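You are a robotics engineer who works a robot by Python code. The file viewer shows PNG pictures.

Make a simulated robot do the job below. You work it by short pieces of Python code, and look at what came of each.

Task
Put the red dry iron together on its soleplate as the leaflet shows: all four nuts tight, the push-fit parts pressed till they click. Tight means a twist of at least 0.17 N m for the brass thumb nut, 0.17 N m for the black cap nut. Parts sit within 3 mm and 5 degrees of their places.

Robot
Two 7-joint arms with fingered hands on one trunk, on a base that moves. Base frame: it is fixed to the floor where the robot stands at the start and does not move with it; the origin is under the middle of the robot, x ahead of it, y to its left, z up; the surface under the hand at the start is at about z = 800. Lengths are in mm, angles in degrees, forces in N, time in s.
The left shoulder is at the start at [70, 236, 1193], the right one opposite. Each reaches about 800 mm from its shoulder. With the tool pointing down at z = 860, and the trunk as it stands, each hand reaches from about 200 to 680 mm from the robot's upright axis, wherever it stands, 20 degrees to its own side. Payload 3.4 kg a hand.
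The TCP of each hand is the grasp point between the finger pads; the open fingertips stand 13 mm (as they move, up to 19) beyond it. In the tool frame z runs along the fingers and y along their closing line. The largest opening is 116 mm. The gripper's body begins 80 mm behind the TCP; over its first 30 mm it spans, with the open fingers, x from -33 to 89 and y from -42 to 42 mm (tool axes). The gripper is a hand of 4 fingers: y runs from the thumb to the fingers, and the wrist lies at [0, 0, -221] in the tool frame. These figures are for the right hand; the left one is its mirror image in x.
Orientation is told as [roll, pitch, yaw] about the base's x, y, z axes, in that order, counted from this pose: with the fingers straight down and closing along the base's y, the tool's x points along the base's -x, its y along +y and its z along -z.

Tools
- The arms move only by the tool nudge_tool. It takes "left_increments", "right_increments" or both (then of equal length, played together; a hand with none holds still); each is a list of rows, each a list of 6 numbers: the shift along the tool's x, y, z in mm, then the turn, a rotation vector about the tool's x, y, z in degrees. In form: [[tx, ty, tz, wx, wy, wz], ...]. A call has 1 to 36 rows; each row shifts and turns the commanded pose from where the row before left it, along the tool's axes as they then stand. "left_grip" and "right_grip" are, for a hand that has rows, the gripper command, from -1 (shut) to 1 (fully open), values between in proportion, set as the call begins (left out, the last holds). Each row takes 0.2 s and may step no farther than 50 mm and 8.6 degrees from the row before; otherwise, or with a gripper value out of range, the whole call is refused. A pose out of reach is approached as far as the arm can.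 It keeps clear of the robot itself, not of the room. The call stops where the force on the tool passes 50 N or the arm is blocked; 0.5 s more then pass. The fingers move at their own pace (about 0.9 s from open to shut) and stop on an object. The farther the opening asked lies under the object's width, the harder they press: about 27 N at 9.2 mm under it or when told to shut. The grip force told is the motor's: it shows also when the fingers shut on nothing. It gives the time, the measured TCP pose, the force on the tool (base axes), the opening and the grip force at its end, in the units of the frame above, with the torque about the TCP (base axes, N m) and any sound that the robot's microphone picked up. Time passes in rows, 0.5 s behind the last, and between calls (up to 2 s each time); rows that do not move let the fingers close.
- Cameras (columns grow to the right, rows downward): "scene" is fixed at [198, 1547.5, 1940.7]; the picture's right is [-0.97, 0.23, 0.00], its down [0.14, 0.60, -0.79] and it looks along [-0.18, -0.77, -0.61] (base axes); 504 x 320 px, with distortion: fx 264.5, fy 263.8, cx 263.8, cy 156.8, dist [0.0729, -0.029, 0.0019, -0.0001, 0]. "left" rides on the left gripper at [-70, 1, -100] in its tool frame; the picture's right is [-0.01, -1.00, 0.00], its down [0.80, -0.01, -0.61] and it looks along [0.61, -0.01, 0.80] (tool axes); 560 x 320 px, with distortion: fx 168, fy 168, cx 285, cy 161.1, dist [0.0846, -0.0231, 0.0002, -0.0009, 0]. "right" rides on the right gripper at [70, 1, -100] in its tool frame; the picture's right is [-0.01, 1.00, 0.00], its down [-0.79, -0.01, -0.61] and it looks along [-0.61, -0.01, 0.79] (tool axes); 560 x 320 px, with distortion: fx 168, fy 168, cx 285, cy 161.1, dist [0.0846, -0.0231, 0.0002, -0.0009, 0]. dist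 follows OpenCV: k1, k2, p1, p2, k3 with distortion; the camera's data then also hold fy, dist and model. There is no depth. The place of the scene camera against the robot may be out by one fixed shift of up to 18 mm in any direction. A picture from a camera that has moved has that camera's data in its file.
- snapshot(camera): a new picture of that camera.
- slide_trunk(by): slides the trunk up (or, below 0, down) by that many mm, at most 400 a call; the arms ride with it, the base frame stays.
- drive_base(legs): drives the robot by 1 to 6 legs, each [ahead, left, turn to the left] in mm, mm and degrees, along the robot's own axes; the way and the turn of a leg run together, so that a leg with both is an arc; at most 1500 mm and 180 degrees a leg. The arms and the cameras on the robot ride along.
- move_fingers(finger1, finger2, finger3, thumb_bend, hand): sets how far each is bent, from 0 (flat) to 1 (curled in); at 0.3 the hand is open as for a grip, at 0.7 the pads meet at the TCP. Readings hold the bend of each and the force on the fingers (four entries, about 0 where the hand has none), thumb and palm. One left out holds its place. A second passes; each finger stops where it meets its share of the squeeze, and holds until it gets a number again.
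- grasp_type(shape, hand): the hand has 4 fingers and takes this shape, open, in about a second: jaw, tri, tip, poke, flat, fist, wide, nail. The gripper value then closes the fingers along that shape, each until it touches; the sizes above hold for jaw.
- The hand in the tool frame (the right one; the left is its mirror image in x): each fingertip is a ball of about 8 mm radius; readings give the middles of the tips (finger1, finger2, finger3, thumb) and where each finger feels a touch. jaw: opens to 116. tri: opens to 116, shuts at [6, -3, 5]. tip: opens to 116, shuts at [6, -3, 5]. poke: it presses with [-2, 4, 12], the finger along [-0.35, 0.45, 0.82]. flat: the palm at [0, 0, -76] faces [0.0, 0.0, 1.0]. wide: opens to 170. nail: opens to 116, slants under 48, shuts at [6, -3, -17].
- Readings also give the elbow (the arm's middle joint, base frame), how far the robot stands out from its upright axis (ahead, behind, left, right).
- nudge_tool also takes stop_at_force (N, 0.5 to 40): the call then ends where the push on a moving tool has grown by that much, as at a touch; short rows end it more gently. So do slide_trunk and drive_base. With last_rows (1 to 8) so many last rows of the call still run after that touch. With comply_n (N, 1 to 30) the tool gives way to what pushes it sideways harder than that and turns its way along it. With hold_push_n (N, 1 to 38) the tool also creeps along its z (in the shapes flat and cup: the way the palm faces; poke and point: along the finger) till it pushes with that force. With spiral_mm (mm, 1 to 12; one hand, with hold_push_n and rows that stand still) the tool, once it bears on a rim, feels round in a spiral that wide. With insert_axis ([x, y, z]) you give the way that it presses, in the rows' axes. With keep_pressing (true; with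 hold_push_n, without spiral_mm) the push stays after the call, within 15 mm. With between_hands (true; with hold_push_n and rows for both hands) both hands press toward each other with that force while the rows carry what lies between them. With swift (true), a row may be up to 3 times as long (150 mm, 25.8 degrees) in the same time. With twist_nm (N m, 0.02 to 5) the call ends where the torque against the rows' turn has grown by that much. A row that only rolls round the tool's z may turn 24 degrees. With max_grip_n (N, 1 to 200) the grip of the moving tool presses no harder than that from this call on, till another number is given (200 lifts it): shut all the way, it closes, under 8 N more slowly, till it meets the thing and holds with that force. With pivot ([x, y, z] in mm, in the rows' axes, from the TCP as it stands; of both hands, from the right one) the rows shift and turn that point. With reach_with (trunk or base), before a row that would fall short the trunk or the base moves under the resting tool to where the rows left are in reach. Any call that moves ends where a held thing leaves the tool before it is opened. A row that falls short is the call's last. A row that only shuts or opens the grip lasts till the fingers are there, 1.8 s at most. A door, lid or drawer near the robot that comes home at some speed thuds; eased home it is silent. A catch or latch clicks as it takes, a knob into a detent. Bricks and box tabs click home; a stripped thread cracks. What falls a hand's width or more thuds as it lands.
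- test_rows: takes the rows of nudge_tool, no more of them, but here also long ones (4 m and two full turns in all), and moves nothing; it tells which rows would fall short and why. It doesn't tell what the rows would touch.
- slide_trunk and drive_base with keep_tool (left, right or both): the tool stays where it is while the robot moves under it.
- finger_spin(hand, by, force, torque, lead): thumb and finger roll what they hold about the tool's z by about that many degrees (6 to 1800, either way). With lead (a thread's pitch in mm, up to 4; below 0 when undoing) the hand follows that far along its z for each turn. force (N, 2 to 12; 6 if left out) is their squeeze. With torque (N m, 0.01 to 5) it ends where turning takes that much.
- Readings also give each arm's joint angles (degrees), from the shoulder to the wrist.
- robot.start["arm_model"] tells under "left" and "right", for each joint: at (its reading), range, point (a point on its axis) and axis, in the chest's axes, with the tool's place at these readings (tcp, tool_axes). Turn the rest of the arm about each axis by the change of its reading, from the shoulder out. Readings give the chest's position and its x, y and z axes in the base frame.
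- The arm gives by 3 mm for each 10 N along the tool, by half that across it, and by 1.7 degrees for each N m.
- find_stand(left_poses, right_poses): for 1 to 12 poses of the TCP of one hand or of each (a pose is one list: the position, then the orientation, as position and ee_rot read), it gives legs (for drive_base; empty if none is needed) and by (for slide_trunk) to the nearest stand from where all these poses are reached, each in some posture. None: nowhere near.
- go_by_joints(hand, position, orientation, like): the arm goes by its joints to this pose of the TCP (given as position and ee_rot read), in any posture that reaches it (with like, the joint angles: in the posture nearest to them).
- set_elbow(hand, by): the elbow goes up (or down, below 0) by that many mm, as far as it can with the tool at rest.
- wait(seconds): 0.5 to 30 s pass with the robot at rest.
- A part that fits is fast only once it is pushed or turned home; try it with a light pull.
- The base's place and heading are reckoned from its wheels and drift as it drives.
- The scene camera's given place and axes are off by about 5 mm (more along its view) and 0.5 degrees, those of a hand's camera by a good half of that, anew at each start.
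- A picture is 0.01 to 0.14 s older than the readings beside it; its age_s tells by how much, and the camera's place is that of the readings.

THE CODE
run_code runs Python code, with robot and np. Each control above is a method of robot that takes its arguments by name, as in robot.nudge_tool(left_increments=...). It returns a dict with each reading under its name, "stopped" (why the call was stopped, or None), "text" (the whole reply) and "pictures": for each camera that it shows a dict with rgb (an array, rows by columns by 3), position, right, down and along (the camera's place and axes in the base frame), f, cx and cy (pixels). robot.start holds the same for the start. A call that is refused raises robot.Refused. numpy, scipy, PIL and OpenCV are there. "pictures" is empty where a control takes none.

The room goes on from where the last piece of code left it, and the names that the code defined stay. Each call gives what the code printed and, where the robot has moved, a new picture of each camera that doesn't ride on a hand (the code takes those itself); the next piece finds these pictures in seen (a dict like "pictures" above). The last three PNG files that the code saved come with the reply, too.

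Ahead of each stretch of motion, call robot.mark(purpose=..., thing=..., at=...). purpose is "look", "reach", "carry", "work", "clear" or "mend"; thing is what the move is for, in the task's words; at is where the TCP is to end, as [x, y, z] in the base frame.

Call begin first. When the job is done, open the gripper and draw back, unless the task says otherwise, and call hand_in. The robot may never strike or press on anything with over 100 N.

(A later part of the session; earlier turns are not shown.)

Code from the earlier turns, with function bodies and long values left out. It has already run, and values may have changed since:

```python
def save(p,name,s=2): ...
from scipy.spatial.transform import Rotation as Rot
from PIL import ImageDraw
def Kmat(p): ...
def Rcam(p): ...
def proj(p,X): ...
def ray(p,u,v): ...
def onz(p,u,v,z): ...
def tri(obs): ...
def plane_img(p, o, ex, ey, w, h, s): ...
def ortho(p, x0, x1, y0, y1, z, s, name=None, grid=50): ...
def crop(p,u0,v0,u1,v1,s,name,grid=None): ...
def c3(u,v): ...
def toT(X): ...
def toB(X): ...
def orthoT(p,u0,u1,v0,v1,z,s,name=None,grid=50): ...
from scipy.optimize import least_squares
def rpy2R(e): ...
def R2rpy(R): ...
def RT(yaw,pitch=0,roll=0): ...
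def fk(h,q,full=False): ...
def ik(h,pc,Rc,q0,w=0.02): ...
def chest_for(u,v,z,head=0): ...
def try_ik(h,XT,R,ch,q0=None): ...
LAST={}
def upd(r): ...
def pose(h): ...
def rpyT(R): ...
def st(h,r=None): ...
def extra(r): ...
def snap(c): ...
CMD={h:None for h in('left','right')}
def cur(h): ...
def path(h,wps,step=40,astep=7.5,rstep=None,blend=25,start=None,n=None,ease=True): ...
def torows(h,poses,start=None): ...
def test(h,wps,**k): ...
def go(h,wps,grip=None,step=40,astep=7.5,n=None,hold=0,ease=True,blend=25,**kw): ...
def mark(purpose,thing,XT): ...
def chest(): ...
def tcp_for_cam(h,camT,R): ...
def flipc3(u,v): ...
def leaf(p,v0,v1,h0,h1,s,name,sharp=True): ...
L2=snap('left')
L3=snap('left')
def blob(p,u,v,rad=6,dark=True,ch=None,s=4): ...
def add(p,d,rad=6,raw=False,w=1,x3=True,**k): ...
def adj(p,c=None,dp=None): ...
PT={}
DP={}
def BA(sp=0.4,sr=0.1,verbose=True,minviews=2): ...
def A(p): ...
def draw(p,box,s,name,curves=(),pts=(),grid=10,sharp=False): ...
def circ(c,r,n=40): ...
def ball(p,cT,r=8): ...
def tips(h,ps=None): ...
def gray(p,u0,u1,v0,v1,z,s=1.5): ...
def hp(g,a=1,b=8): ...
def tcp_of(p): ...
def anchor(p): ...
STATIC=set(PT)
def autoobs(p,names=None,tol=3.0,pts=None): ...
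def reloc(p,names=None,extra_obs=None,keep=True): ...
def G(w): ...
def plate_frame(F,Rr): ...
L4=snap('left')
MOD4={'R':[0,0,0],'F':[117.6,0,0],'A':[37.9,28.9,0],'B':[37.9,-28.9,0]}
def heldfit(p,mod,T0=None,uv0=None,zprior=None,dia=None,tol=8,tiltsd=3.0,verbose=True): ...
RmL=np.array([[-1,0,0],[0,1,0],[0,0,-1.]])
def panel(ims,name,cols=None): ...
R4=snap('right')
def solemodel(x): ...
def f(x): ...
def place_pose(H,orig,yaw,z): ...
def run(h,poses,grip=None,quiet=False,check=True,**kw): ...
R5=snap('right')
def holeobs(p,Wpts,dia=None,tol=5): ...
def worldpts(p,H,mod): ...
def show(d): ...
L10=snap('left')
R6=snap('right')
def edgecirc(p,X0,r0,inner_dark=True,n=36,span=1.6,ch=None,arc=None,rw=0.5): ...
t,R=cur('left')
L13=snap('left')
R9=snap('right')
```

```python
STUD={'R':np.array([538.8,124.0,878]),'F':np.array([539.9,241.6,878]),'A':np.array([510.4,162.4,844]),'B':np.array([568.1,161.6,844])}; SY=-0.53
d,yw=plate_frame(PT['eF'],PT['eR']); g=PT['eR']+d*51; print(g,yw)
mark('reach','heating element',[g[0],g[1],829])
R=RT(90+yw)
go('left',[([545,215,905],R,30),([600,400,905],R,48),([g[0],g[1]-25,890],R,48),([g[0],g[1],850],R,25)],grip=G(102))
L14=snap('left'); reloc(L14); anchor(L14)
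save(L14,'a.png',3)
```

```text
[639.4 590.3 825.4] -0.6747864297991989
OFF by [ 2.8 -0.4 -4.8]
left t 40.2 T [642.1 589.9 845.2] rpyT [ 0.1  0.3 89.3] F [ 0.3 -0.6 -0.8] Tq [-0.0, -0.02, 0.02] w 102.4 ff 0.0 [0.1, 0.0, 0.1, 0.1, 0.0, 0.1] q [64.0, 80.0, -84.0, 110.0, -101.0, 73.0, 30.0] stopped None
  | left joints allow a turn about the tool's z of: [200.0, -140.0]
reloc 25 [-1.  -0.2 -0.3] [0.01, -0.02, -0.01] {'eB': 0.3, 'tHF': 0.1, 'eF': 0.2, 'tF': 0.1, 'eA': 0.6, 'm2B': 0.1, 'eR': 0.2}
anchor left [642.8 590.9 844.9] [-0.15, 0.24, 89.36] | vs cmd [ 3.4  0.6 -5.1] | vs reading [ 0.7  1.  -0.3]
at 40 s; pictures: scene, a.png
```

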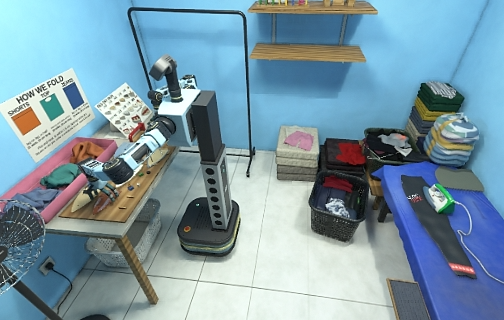

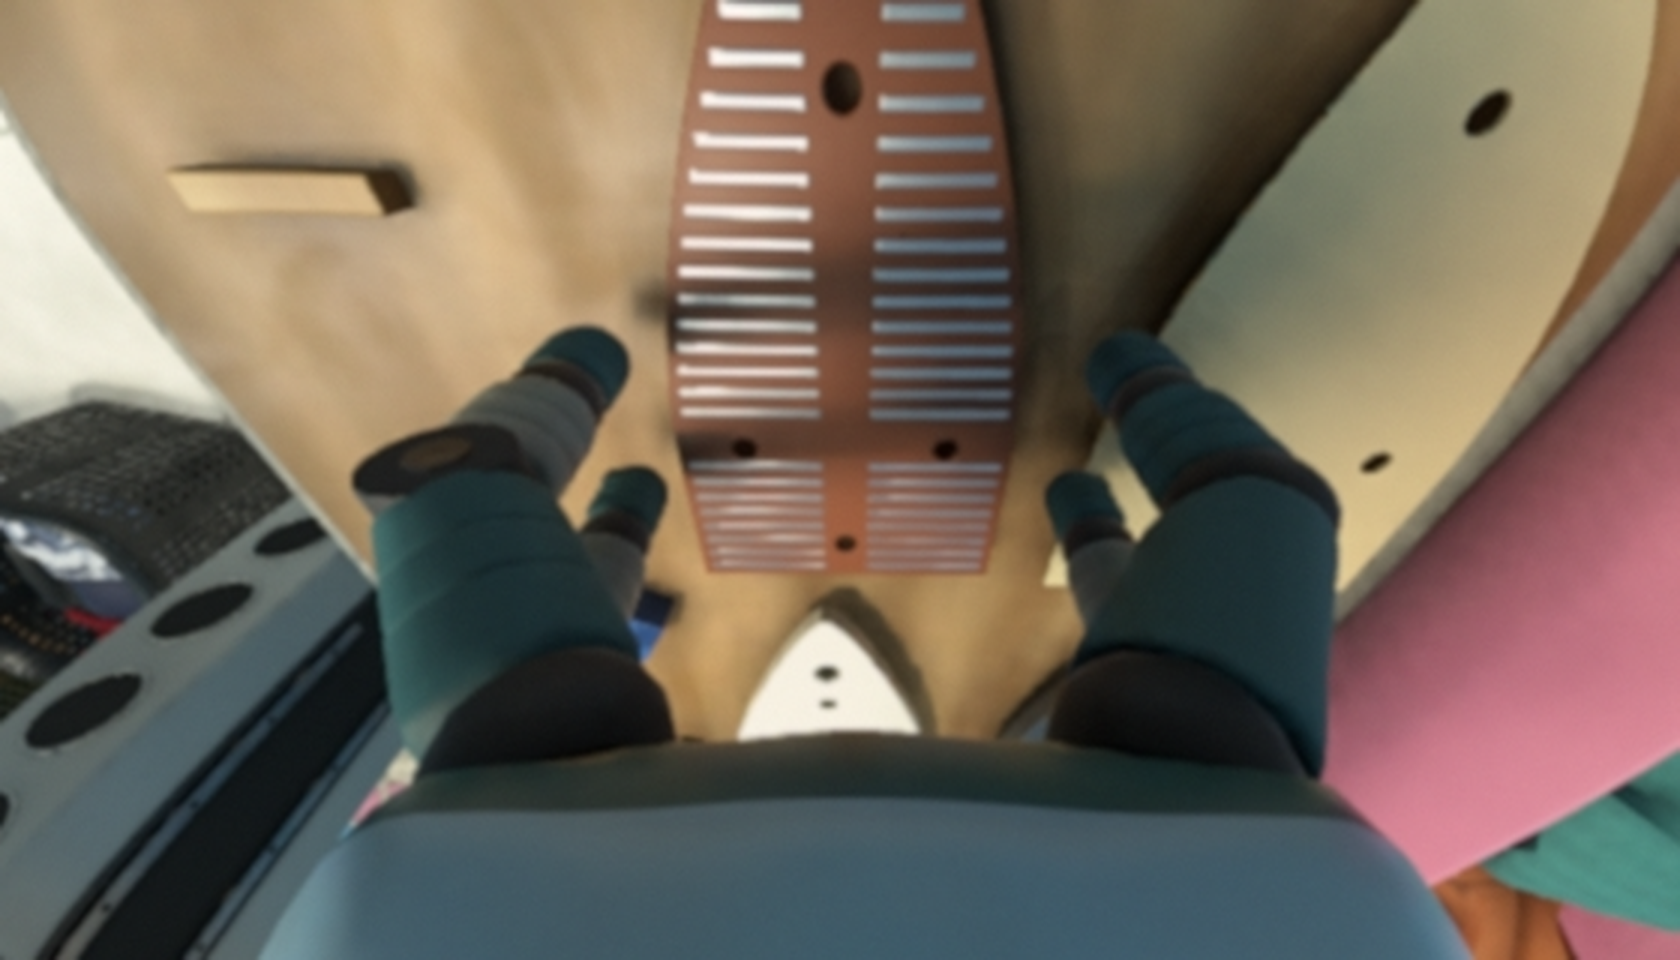

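```python
import re,ast
def cmdpose(h):
    def ft(row):
        t=robot.test_rows(**{h+'_increments':[row]})['text']
        m=re.search(h+r' fingertips at the last pose[^:]*: (\[\[.*?\]\])',t)
        return np.array(ast.literal_eval(m.group(1))) if m else t
    return ft
ft=cmdpose('left')
print(ft([0,0,0,0,0,0]), toB(tips('left')))
print(ft([300,0,0,0,0,0]));print(ft([1500,0,0,0,0,0]))
print(robot.test_rows(left_increments=[[1500,0,0,0,0,0]]))
```

```text
[[761. 368. 841.]
 [748. 333. 841.]
 [858. 290. 841.]
 [871. 326. 841.]] [[759.  368.2 840.6]
 [745.1 333.1 840.6]
 [855.5 289.6 840.5]
 [868.7 325.7 840. ]]
[[653.  88. 842.]
 [639.  53. 842.]
 [749.  10. 843.]
 [763.  46. 842.]]
[[  221. -1031.   847.]
 [  207. -1067.   847.]
 [  317. -1109.   847.]
 [  331. -1074.   847.]]
{'stopped': None, 'text': "left hand would fall short: row 1 (row 1: the arm would meet the robot's body; short by 944.0 mm and 0.0 degrees; no clear posture reaches the last pose from here; with reach_with the robot looks for a place from which the rows are in reach)\nleft fingertips at the last pose, as now bent (base frame): [[221.0, -1031.0, 847.0], [207.0, -1067.0, 847.0], [317.0, -1109.0, 847.0], [331.0, -1074.0, 847.0]]", 'left hand would fall short': "row 1 (row 1: the arm would meet the robot's body; short by 944.0 mm and 0.0 degrees; no clear posture reaches the last pose from here; with reach_with the robot looks for a place from which the rows are in reach)", 'left fingertips at the last pose, as now bent (base frame)': [[221.0, -1031.0, 847.0], [207.0, -1067.0, 847.0], [317.0, -1109.0, 847.0], [331.0, -1074.0, 847.0]], 'pictures': {}}
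at 40 s; pictures: scene
```

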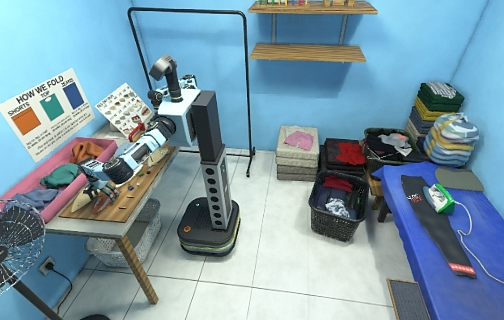

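```python
def getcmd(h):
    key=h+' fingertips at the last pose, as now bent (base frame)'
    def ft(d): return np.array(robot.test_rows(**{h+'_increments':[[float(x) for x in d]+[0,0,0]]})[key],float).mean(0)
    Lg=1500; a=[ft(d) for d in ([Lg,0,0],[-Lg,0,0],[0,Lg,0],[0,-Lg,0])]
    x=(a[0]-a[1])/(2*Lg); y=(a[2]-a[3])/(2*Lg); M=np.c_[x,y,np.cross(x,y)]; u_,_,vt=np.linalg.svd(M); R=u_@vt
    p=np.mean(a,0)-R@np.array(LAST[h+'_fingertips']).mean(0)
    return p,R
OFFS=[]
def anchor(p,store=True):
    h=p['cam']; t,R=tcp_of(p); old=CMD[h]; CMD[h]=(t,R); pc,Rc=getcmd(h)
    rv=Rot.from_matrix(Rc@R.T).as_rotvec(degrees=True)
    if store: OFFS.append((h,t,R,pc-t,rv))
    print('anchor',h,toT(t),np.round(rpyT(R),2).tolist(),'| vs plan',None if old is None else toT(t-old[0]),'| vs reading',toT(t-pose(h)[0]),'| cmd-act',toT(pc-t),np.round(toT(rv),2).tolist())
def cmdrows(h,poses):
    pc,Rc=getcmd(h); pa,Ra=cur(h)
    op=pc-pa; orv=Rot.from_matrix(Rc@Ra.T).as_rotvec(degrees=True)
    D=np.linalg.norm(poses[-1][0]-pa); far=D>100
    ep,erv=op,orv
    if far:
        near=[o for o in OFFS if o[0]==h and np.linalg.norm(o[1]-poses[-1][0])<70 and Rot.from_matrix(o[2].T@poses[-1][1]).magnitude()<0.5][-3:]
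        ep=np.mean([o[3] for o in near],0) if near else np.zeros(3); erv=np.mean([o[4] for o in near],0) if near else np.zeros(3)
    out=[]
    for q,Q in poses:
        w=float(np.clip((np.linalg.norm(q-pa)-40)/max(D-80,20),0,1)) if far else 0
        out.append((q+op*(1-w)+ep*w,Rot.from_rotvec(np.radians(orv*(1-w)+erv*w)).as_matrix()@Q))
    return torows(h,out,start=(pc,Rc))
def run(h,poses,grip=None,quiet=False,check=True,**kw):
    rows=cmdrows(h,poses); args={h+'_increments':rows}
    if check:
        t=robot.test_rows(**args)['text']
        if not t.startswith('every row is in reach'): raise RuntimeError(t)
    if grip is not None: args[h+'_grip']=float(grip)
    r=upd(robot.nudge_tool(**args,**kw))
    special=any(k in kw for k in('hold_push_n','comply_n','spiral_mm'))
    CMD[h]=None if (r['stopped'] or special) else poses[-1]
    if CMD[h] is not None and np.linalg.norm(CMD[h][0]-pose(h)[0])>5: print('OFF by',toT(pose(h)[0]-CMD[h][0]))
    if not quiet: st(h); extra(r)
    return r
def extra(r):
    for l in r['text'].split('\n'):
        k=l.split(':')[0]
        if k.startswith(('left_','right_','stopped in')) or 'joints allow' in k or k in('clock','trunk travel left (down, up)','robot x, y, heading','stands out','chest position','chest axes'): continue
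        print('  |',l)
anchor(L14)
R=RT(90+yw)
go('left',[([g[0],g[1],840],R,6),([g[0],g[1],829.3],R,5)],stop_at_force=3,ease=False,blend=0)
L15=snap('left'); reloc(L15); anchor(L15)
save(L15,'a.png',3)
```

```text
anchor left [642.8 590.9 844.9] [-0.15, 0.24, 89.36] | vs plan [0. 0. 0.] | vs reading [ 0.7  1.  -0.3] | cmd-act [ 1.6 -0.2  1.3] [0.03, 0.06, -0.08]
left t 41.6 T [639.9 590.6 829.7] rpyT [ 0.1 -0.3 89.3] F [0.2 0.2 0.6] Tq [0.02, 0.02, 0.02] w 102.4 ff 0.1 [0.0, 0.0, 0.0, 0.0, 0.1, 0.1] q [63.0, 80.0, -85.0, 109.0, -102.0, 71.0, 30.0] stopped None
reloc 26 [-0.   0.2 -0.6] [0.0, -0.09, -0.1] {'tHF': 0.3, 'eF': 0.0, 'eA': 0.5, 'm2B': 0.2, 'eR': 0.3}
anchor left [640.6 591.  830.5] [0.01, -0.33, 89.44] | vs plan [1.2 0.7 1.2] | vs reading [0.7 0.4 0.8] | cmd-act [ 0.4 -0.9  0.1] [-0.3, 0.06, -0.2]
at 42 s; pictures: scene, a.png
```

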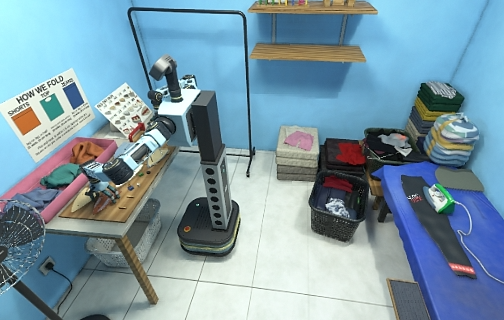

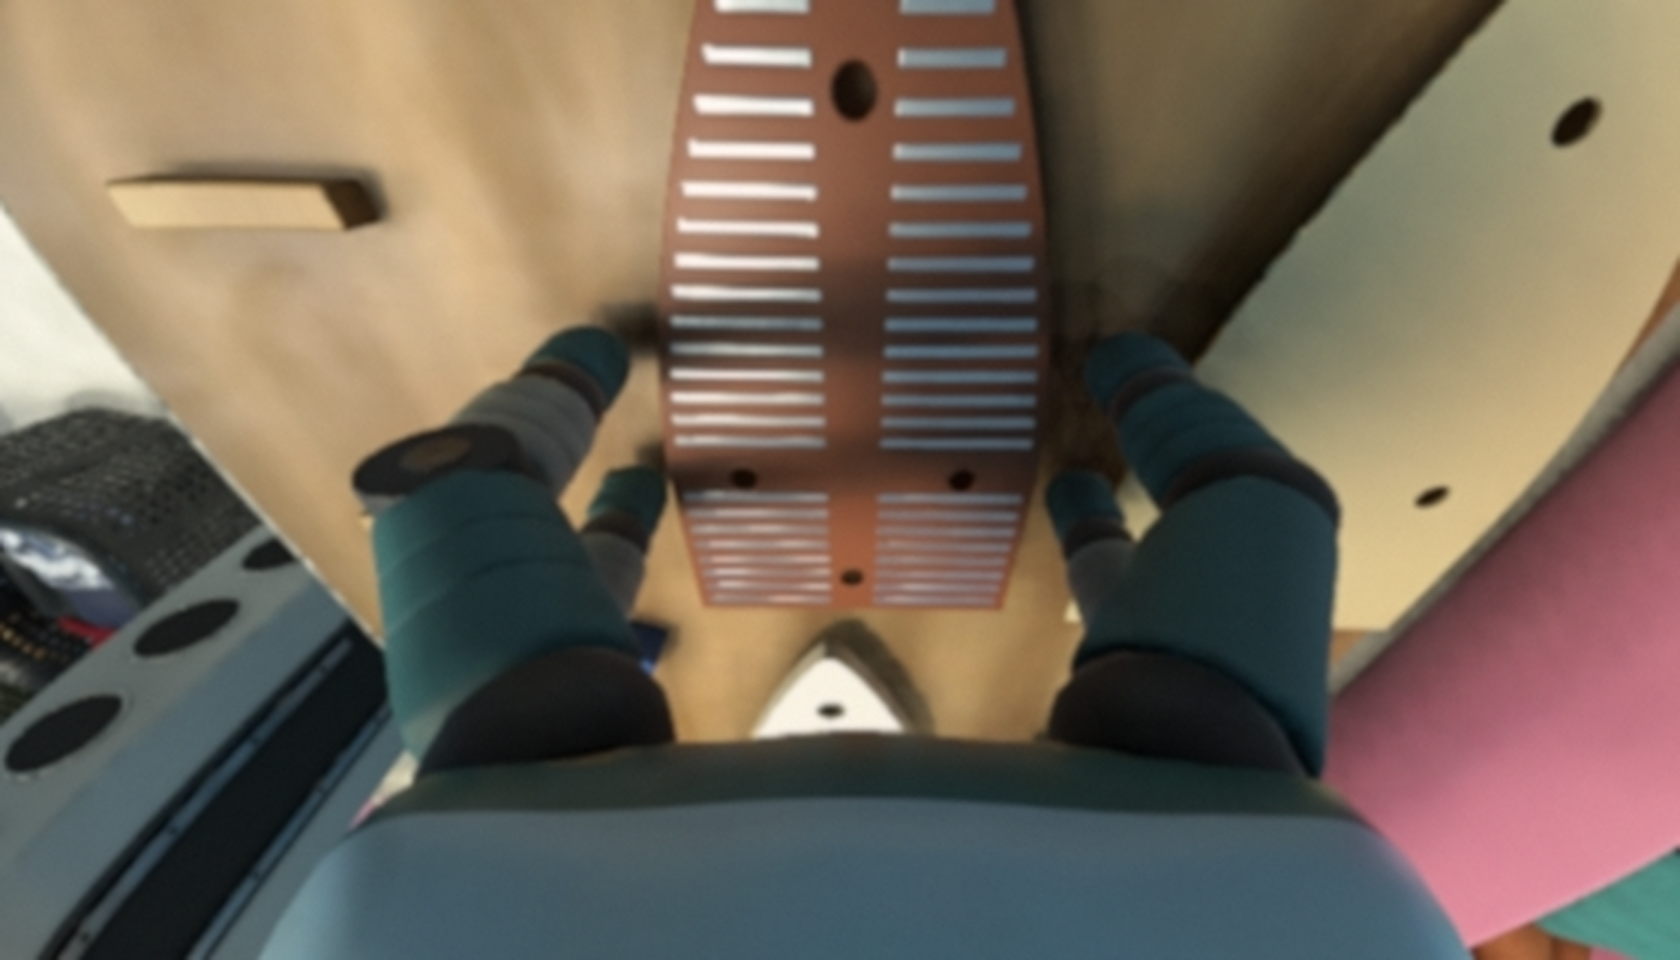

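```python
t,R=cur('left'); X=toT(t)
go('left',[([639.6,X[1],829.2],R)],grip=-1,max_grip_n=8,hold=3)
print(LAST['left_fingertips'])
for n in ('eF','eR','eA','eB'): STATIC.discard(n)
L16=snap('left'); reloc(L16); anchor(L16)
H=heldfit(L16,MOD4,(np.array([52,0,3.5]),RmL))
assert LAST['left_grip_width']>75
mark('carry','heating element',[540,176,833])
go('left',[([639.6,X[1],848],R,10),([632,560,900],R,30)])
L17=snap('left'); reloc(L17); anchor(L17)
save(L17,'a.png',3)
H=heldfit(L17,MOD4,H)
```

```text
left t 42.9 T [638.3 590.6 829.2] rpyT [ 0.1 -0.3 89.3] F [-0.8  0.5 -0.4] Tq [-0.02, 0.02, 0.04] w 87.7 ff 7.9 [6.7, 5.9, 6.6, 0.1, 5.9, 0.0] q [63.0, 80.0, -85.0, 109.0, -102.0, 71.0, 30.0] stopped None
[[-19.8, 50.1, 4.8], [18.9, 54.2, 4.7], [18.9, -54.4, 4.3], [-18.5, -49.8, 5.1]]
reloc 27 [ 0.2 -0.3  0.4] [-0.03, -0.02, -0.01] {'tHF': 0.0, 'm2B': 0.1}
anchor left [640.5 591.5 829.8] [-0.01, -0.31, 89.31] | vs plan [0.9 0.5 0.6] | vs reading [2.3 0.8 0.6] | cmd-act [-1.  -1.7 -0.6] [-0.29, 0.07, -0.07]
held: d [0.4, 0.31, 0.21, -0.34, 0.65, 0.33] sd [0.06, 0.09, 0.19, 0.27, 0.35, 0.06] res [-0.22, -0.01, -0.04, -0.19, 0.66, 0.2, -0.42, 0.14] {'R': [52.4, 0.3, 3.7], 'F': [-65.2, -0.4, 5.0], 'A': [14.3, 29.0, 4.0], 'B': [14.7, -28.8, 4.3]}
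left t 44.5 T [631.2 557.7 900.3] rpyT [ 0.  -0.3 89.3] F [ 0.8  0.1 -1.4] Tq [-0.01, 0.04, 0.02] w 87.6 ff 8.2 [6.6, 5.9, 6.6, 0.0, 5.7, 0.1] q [68.0, 82.0, -79.0, 118.0, -98.0, 82.0, 37.0] stopped None
reloc 28 [-0.4 -0.5 -0.3] [-0.03, 0.03, -0.02] {'m2A': 0.1, 'tL': 0.2, 'tR': 0.1, 'm2B': 0.1, 'tC': 0.1, 'pA': 0.3}
anchor left [632.7 557.8 900.7] [0.01, -0.37, 89.4] | vs plan [ 0.7 -2.2  0.7] | vs reading [1.5 0.1 0.4] | cmd-act [-1.6  0.6 -1.4] [-0.31, 0.08, -0.04]
held: d [2.84, 0.39, -0.83, 0.0, 0.0, 0.0] sd [5.02, 0.14, 4.33, 3.0, 3.0, 10.0] res [0.0, -0.0] {'R': [55.2, 0.7, 2.9], 'F': [-62.3, 0.0, 4.2], 'A': [17.2, 29.4, 3.1], 'B': [17.5, -28.4, 3.5]}
at 45 s; pictures: scene, a.png
```

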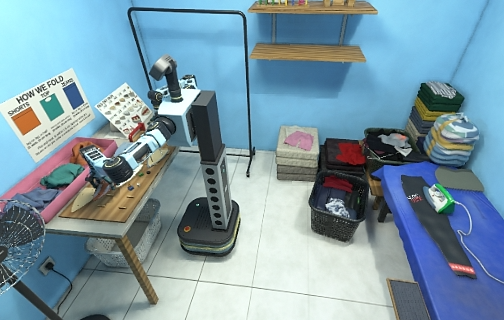

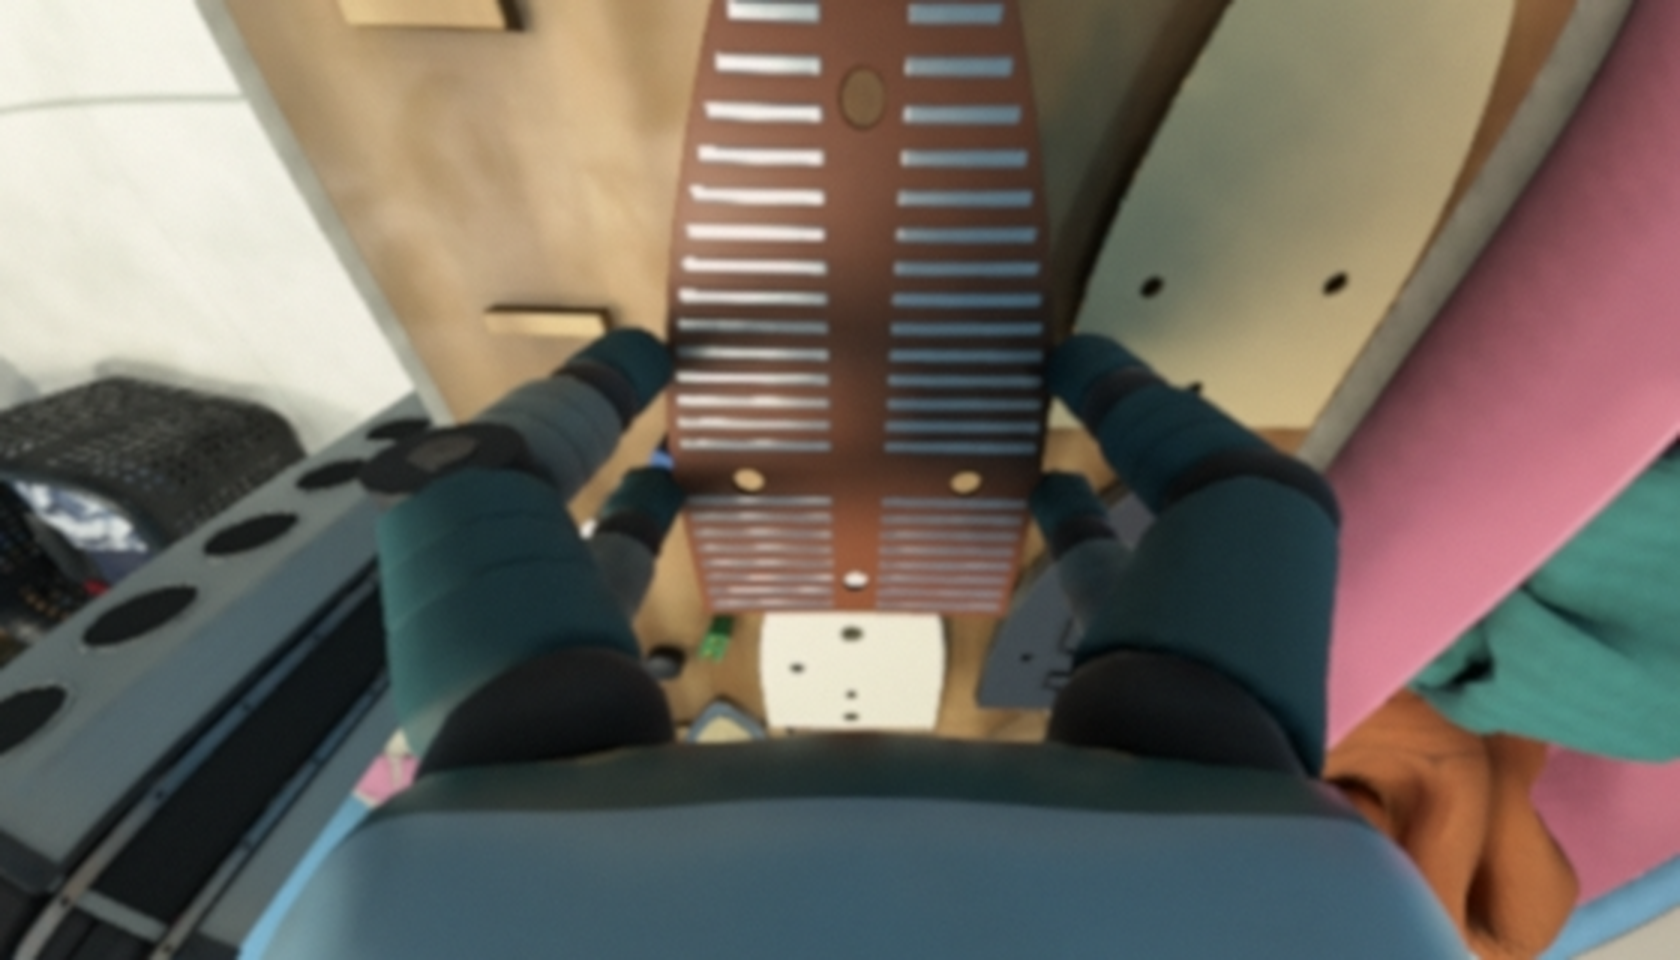

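```python
def heldfit2(p,mod,T0,uv=None,dia=None,zsd=1.5,tiltsd=1.0,span=2.5,pol=None):
    q=A(p); t,R=tcp_of(p); t0,Rm0=T0
    if uv is None:
        W=worldpts(p,T0,mod); uv={}
        for n in mod:
            c,r=edgecirc(p,W[n],(dia or {}).get(n,7.1)/2,inner_dark=pol,span=span,rw=3)
            if np.isfinite(r): uv[n]=proj(q,toB(c))
    ns=list(uv);M=np.array([mod[n] for n in ns],float);m=np.array([uv[n] for n in ns])
    def un(x): return t0+x[:3],Rot.from_rotvec(np.radians(x[3:])).as_matrix()@Rm0
    def f(x):
        tt,Rm=un(x); return np.r_[((proj(q,t+(tt+M@Rm.T)@R.T)-m)/0.25).ravel(),x/[10,10,zsd,tiltsd,tiltsd,10]]
    s=least_squares(f,np.zeros(6),loss='soft_l1'); tt,Rm=un(s.x)
    print('held: d',np.round(s.x,2).tolist(),'res',np.round(s.fun[:-6]*.25,1).tolist(),{n:np.round(tt+Rm@np.array(mod[n]),1).tolist() for n in mod})
    return tt,Rm
H=heldfit2(L17,MOD4,(np.array([52.4,0,3.7]),RmL),uv={k:c3(*v) for k,v in dict(F=(862,97),A=(749,480),B=(965,482),R=(855,580)).items()})
H=heldfit2(L17,MOD4,H)
def flat(H,mod):
    # keep the holes' mean place and yaw, drop the tilt
    c=np.mean([m for m in mod.values()],0); pc=H[0]+H[1]@c
    x=H[1][:,0].copy(); x[2]=0; x/=np.linalg.norm(x); z=np.array([0,0,-1.]); Rm=np.c_[x,np.cross(z,x),z]
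    return pc-Rm@c,Rm
X,R=place_pose(flat(H,MOD4),STUD['R'],SY,886); print(X,rpyT(R))
go('left',[([590,400,905],R,45),([552,270,903],R,45),([X[0],X[1]+25,900],R,40),(X,R,20)],hold=1)
L18=snap('left'); reloc(L18); anchor(L18); R10=snap('right'); reloc(R10)
H=heldfit2(L18,MOD4,H); print(show(worldpts(L18,H,MOD4)))
save(L18,'a.png',3); crop(R10,230,140,345,280,8,'b.png',10)
```

```text
held: d [0.11, -0.13, 0.59, 0.07, 1.36, 0.16] res [0.0, -0.0, -0.1, 0.0, -0.0, 0.1, 0.2, -0.1] {'R': [52.5, -0.1, 4.3], 'F': [-65.1, -0.5, 7.1], 'A': [14.5, 28.7, 5.2], 'B': [14.7, -29.1, 5.1]}
held: d [0.13, 0.03, 0.47, 0.03, -0.14, 0.09] res [0.0, 0.0, 0.0, -0.0, 0.1, 0.0, -0.2, 0.0] {'R': [52.6, -0.1, 4.8], 'F': [-64.9, -0.6, 7.3], 'A': [14.6, 28.6, 5.6], 'B': [14.9, -29.2, 5.5]}
[539.  176.6 891.8] [ 0.   0.  89.7]
left t 46.0 T [592.  425.8 905.4] rpyT [ 0.2  0.  89.5] F [-0.6  1.9 -0.3] Tq [-0.09, 0.0, -0.01] w 39.7 ff 8.2 [0.1, 0.0, 0.0, 0.0, 0.0, 0.1] q [73.0, 66.0, -85.0, 132.0, -102.0, 87.0, 65.0] stopped stopped in row 6 (left hand): the held thing left the tool; the commanded pose is now the measured one
reloc 29 [-0.5  0.1 -1.5] [0.05, 0.12, -0.11] {'pB': 0.1, 'tHF': 0.3, 'tHR': 0.4, 'tF': 0.1, 'spL': 0.1, 'pF': 0.3}
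anchor left [593.  428.2 905.8] [0.34, -0.04, 89.44] | vs plan None | vs reading [1.  2.4 0.4] | cmd-act [1.  1.2 0. ] [0.1, -0.19, -0.04]
reloc 30 [-0.3  0.6 -1.4] [-0.05, 0.07, 0.03] {'spR': 0.2, 'tHR': 0.1, 'nut2': 0.1, 'tC': 0.2, 'nut1': 0.1}
held: d [-2.93, -0.12, -2.16, 0.41, -1.83, 0.42] res [-0.9, 0.1, -0.0, 0.1, 0.0, -0.0, 4.9, -0.2] {'R': [49.7, -0.2, 2.6], 'F': [-67.9, -1.6, 1.4], 'A': [11.5, 28.2, 2.5], 'B': [12.1, -29.6, 1.9]}
{'R': [592.7, 378.5, 903.2], 'F': [595.2, 496.0, 904.5], 'A': [564.6, 417.0, 903.6], 'B': [622.4, 415.7, 903.7]}
at 46 s; pictures: scene, a.png, b.png
```

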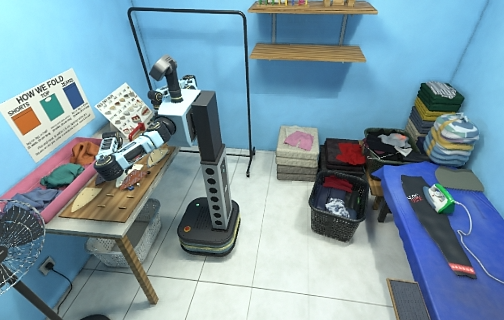

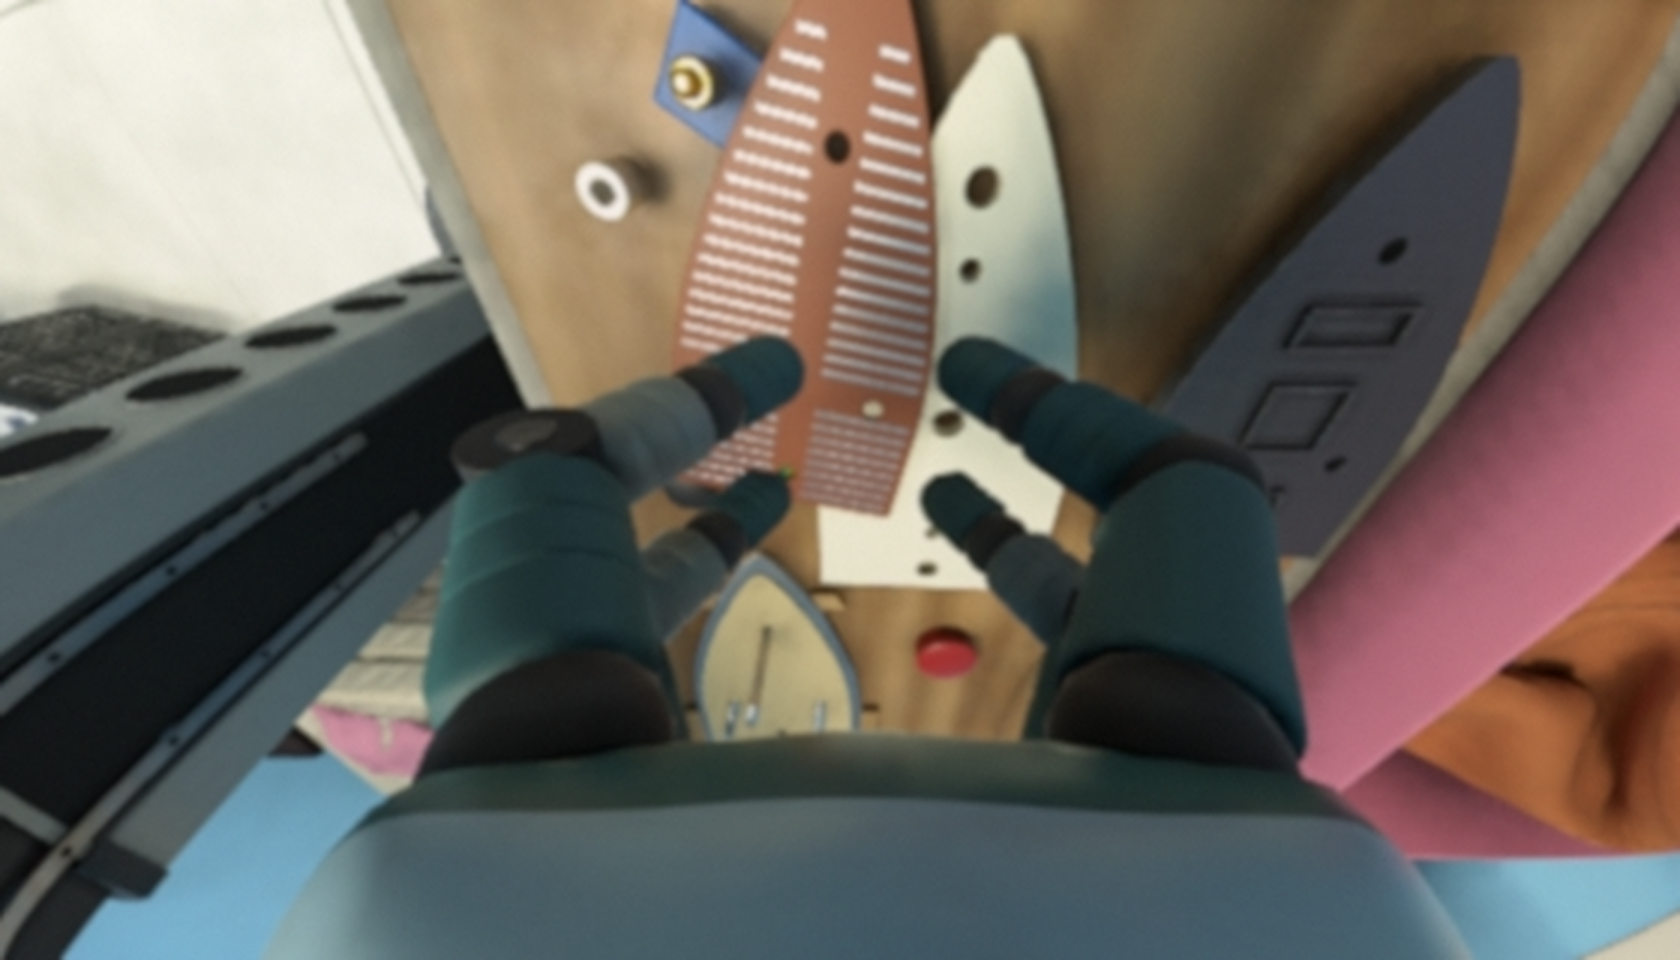

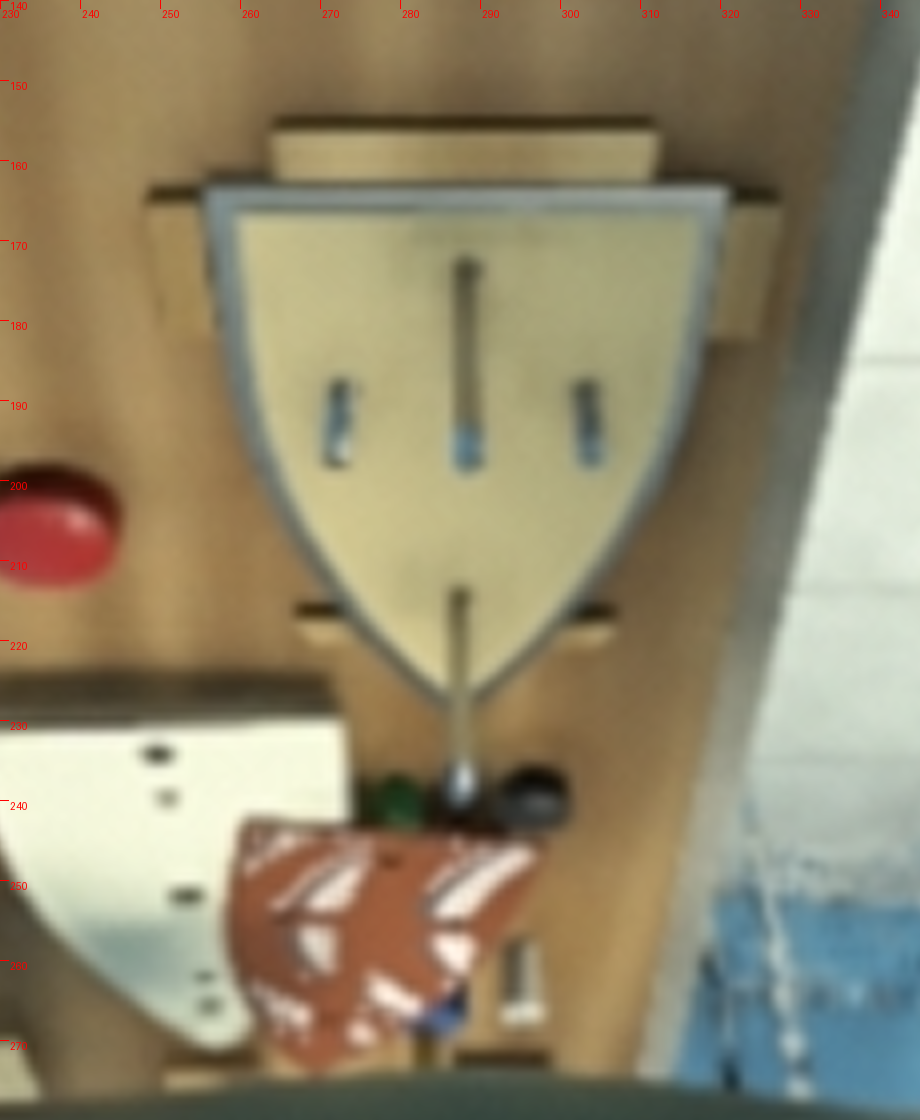

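```python
L19=snap('left'); reloc(L19); anchor(L19); R11=snap('right'); reloc(R11)
print(LAST['left_fingertips'],LAST['clock'])
crop(L19,170,0,400,220,5.5,'a.png',10); crop(R11,235,220,315,280,16,'b.png',10)
crop(seen['scene'],100,150,170,210,16,'c.png',10)
```

```text
reloc 31 [ 0.3  0.1 -0.1] [-0.02, 0.0, -0.19] {'pB': 0.1, 'tHF': 0.3, 'tF': 0.2, 'spL': 0.0, 'pF': 0.3, 'pA': 0.5}
anchor left [594.4 429.9 906.4] [0.31, -0.29, 89.45] | vs plan [1.4 1.8 0.6] | vs reading [2.4 4.2 1. ] | cmd-act [-1.7 -0.6 -3. ] [-0.16, -0.17, -0.04]
reloc 32 [-0.2  0.2 -1.4] [-0.04, 0.07, 0.02] {'spR': 0.1, 'nut2': 0.1, 'tC': 0.2, 'nut1': 0.1}
[[-18.7, 20.9, 2.5], [19.2, 25.8, 2.9], [18.8, -26.3, 3.1], [-19.5, -27.0, 2.9]] 46.0
at 47 s; pictures: scene, a.png, b.png, c.png
```

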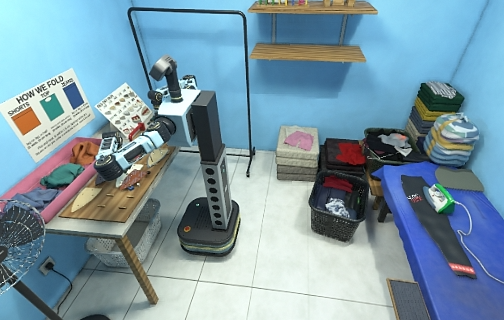

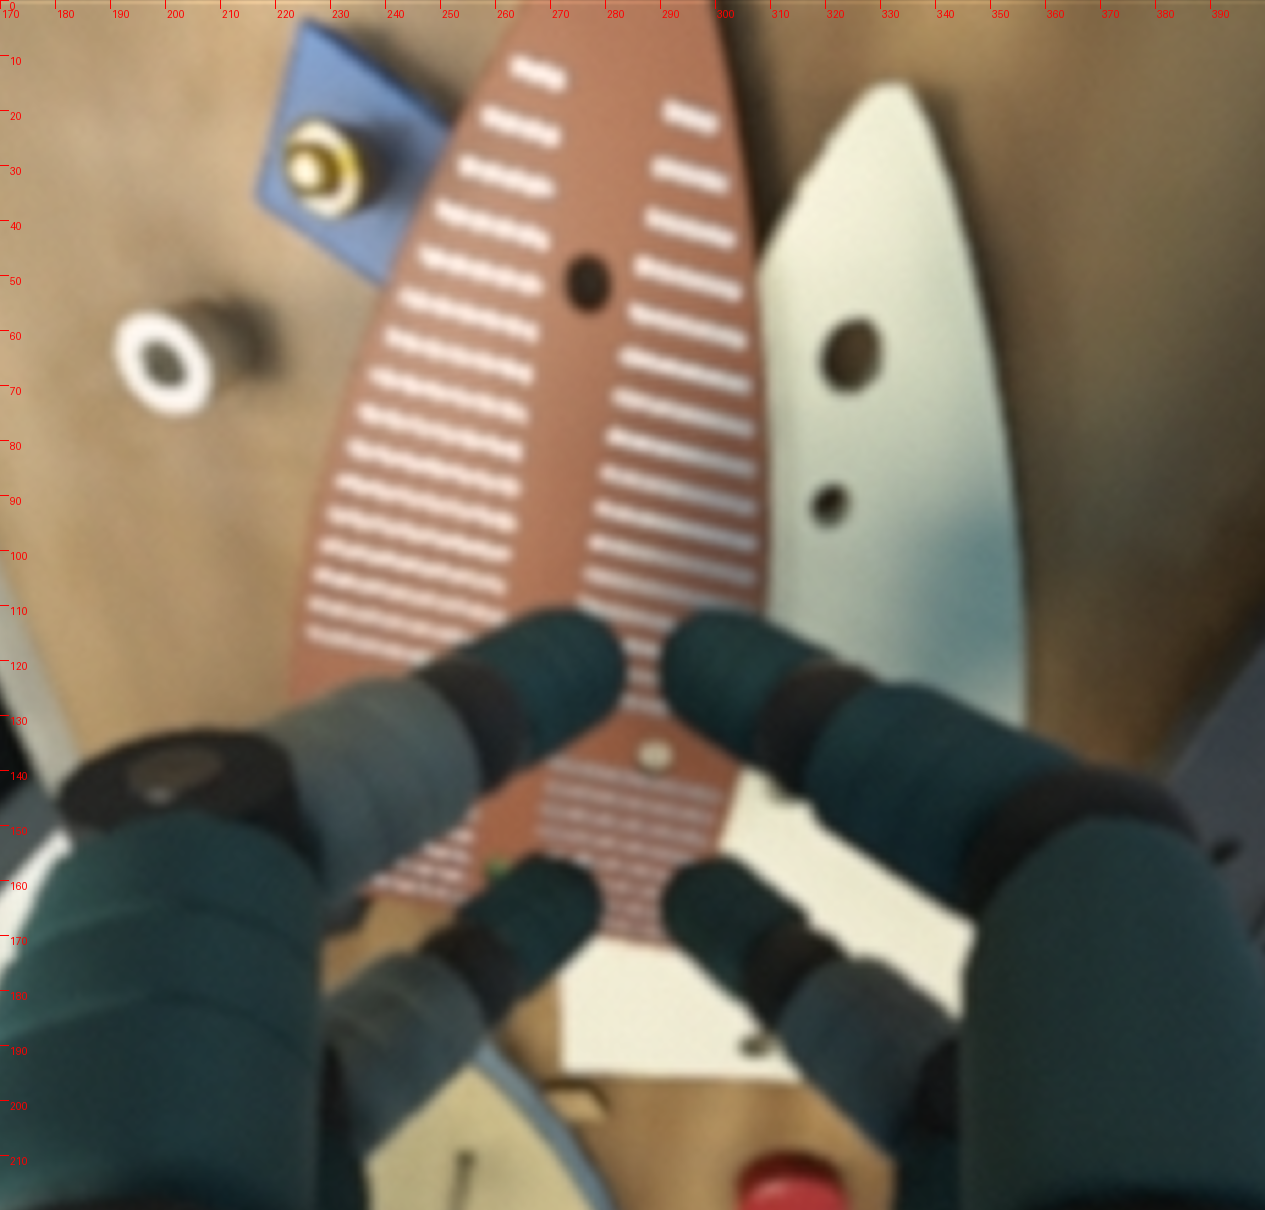

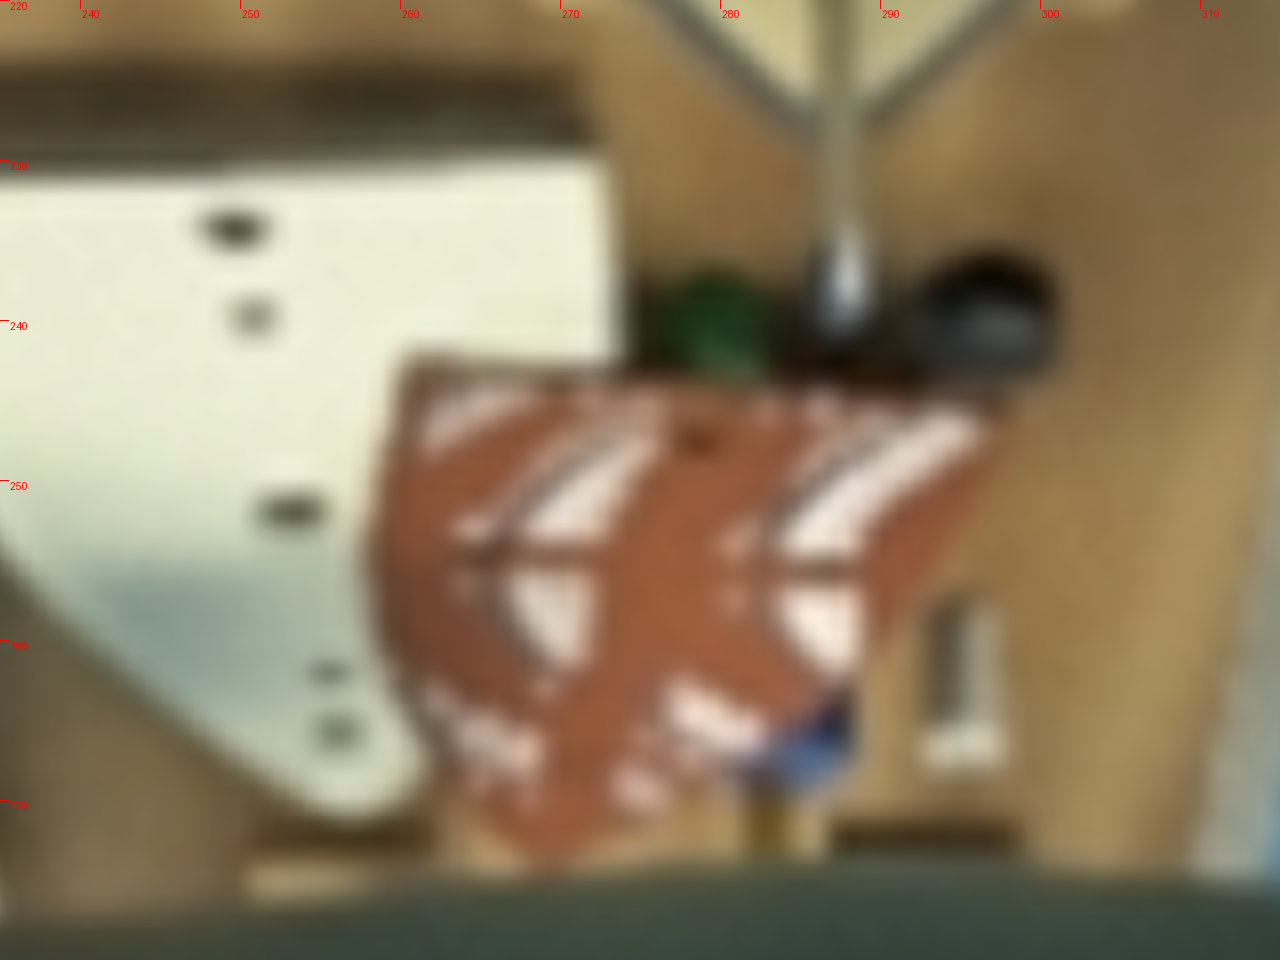

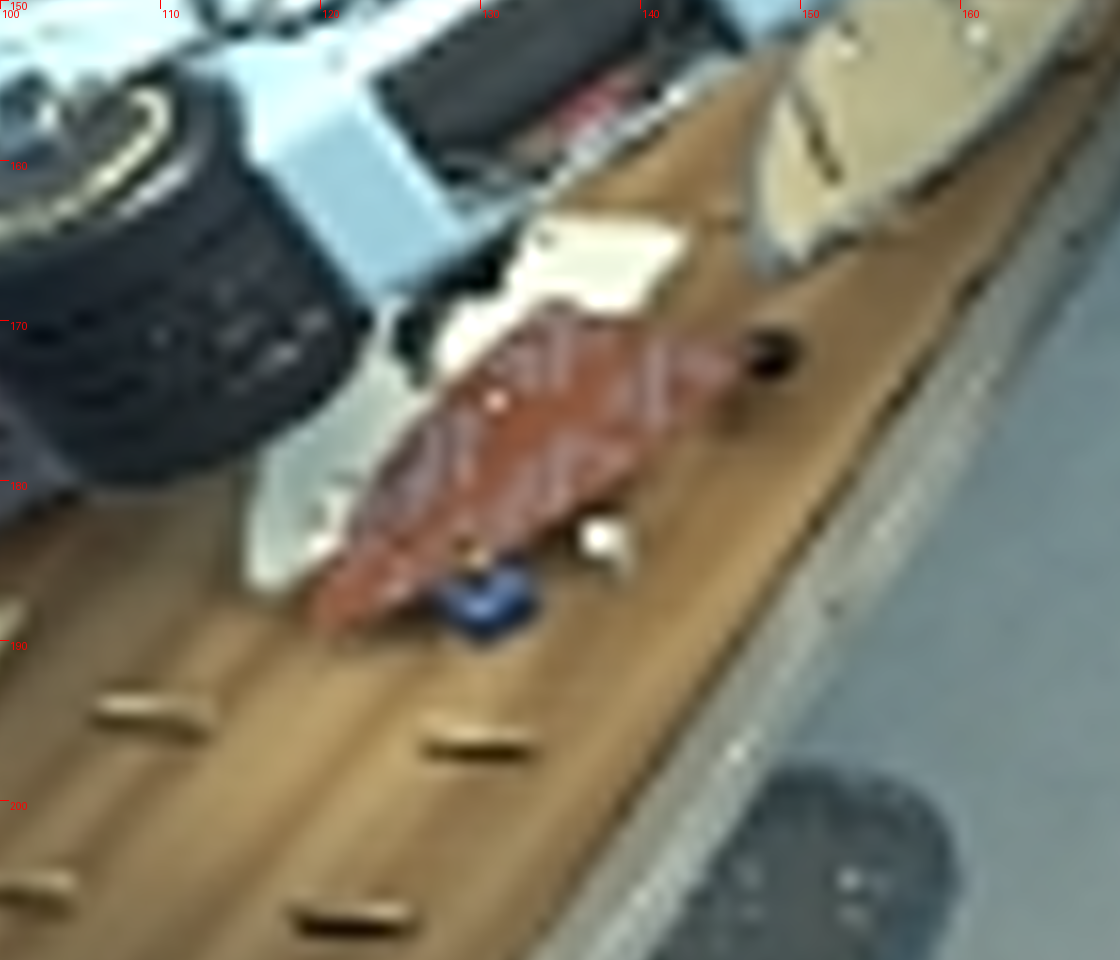

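```python
def worldfit(obs,mod,x0,tsd=5,zsd=10):
    # x0: u,v,z,yaw
    def un(x): return x[:3],Rot.from_euler('z',90+x[3],degrees=True).as_matrix()@Rot.from_euler('xy',x[4:6],degrees=True).as_matrix()
    def f(x):
        t,R=un(x); return np.r_[np.concatenate([(proj(A(p),toB(t+R@np.array(mod[n],float)))-uv)/0.3 for p,n,uv in obs]),x[4:6]/tsd,(x[2]-x0[2])/zsd]
    s=least_squares(f,np.r_[x0,0,0],loss='soft_l1'); print('pose',np.round(s.x,2).tolist(),'res',np.round(s.fun[:-3]*.3,1).tolist()); return un(s.x)
ME=dict(MOD4,cA=[-16.3,50,0],cB=[-16.3,-50,0])
obs=[(L19,'F',blob(L19,276.7,51.4,9)),(L19,'B',blob(L19,289,137.4,5,dark=False)),(L19,'R',(260.4,158)),(L18,'cB',c3(888,517)),(R11,'cB',(260.2,242.3)),(R11,'cA',(298,245)),(R11,'R',(278.5,247.5))]
Et,ER=worldfit(obs,ME,[570,370,832,-8])
# outline of the thin plates (half width against distance from the rear hole)
OX=np.array([-16.3,0,20,35,50,70,90,110,130,150,165]); OW=np.array([50,50,50,49.8,48.6,45.5,40.5,33.5,24.5,13,1.5])
def outline(t,R,k=1,ox=None,ow=None):
    ox=OX if ox is None else ox; ow=OW if ow is None else ow
    M=np.r_[np.c_[ox,ow,0*ox],np.c_[ox,-ow,0*ox][::-1]]; M=np.r_[M,M[:1]]; return t+M@R.T
O=outline(Et,ER); print(O)
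im=orthoT(A(L18),480,720,280,560,831,4.5,None,20); d=ImageDraw.Draw(im); d.line([((560-v)*4.5,(720-u)*4.5) for u,v,z in O],fill=(255,0,255)); im.save('a.png')
# finger geometry in the plane x=-19 (tool)
q=A(L10); t,R=tcp_of(L10)
for n,uv,xx in [('tip',(650,362),-19),('dip',(610,392),-19),('pip',(445,452),-30),('tipR',(1055,368),-19),('dipR',(1095,398),-19)]:
    d=R.T@ray(q,*c3(*uv)); o=R.T@(q['position']-t); print(n,o+d*(xx-o[0])/d[0])
print(LAST['left_bend'])
print('thermo',toT(tri([(A(L18),*c3(686,82)),(A(L3),*c3(918,574)),(A(L4),*c3(937,716))])[0]),toT(tri([(A(L18),*c3(655,98)),(A(L2),*c3(806,375))])[0]),toT(tri([(A(L18),*c3(680,0)),(A(L2),*c3(803,334))])[0]))
```

```text
pose [561.91, 366.47, 830.28, -12.31, -1.58, -1.31] res [-0.0, -0.1, -0.3, 0.3, 0.4, -0.6, 0.2, 0.1, -0.2, -0.0, 1.1, 0.4, 0.2, -0.3]
[[509.6 361.2 828.5]
 [513.1 377.2 828.9]
 [517.3 396.7 829.4]
 [520.7 411.3 829.7]
 [525.1 425.7 830.1]
 [532.4 444.6 830.6]
 [541.6 463.  831.2]
 [552.7 481.1 831.9]
 [565.7 498.7 832.6]
 [581.2 515.8 833.4]
 [595.6 527.9 834. ]
 [598.6 527.3 834.1]
 [606.6 510.2 834.1]
 [613.6 488.2 833.9]
 [618.1 466.7 833.7]
 [620.6 445.7 833.5]
 [621.3 425.1 833.1]
 [620.  404.9 832.8]
 [618.  390.  832.4]
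 [615.  375.3 832.1]
 [610.7 355.8 831.7]
 [607.3 339.9 831.3]
 [509.6 361.2 828.5]]
tip [-19.   45.8   3.9]
dip [-19.   49.  -10.5]
pip [-30.   51.3 -48.3]
tipR [-19.  -43.6   2.6]
dipR [-19.  -47.2 -11.4]
[0.62, 0.58, 0.58, 0.55]
thermo [553.2 494.8 854. ] [539.2 491.3 833.6] [549.9 509.9 828.7]
at 47 s; pictures: a.png
```

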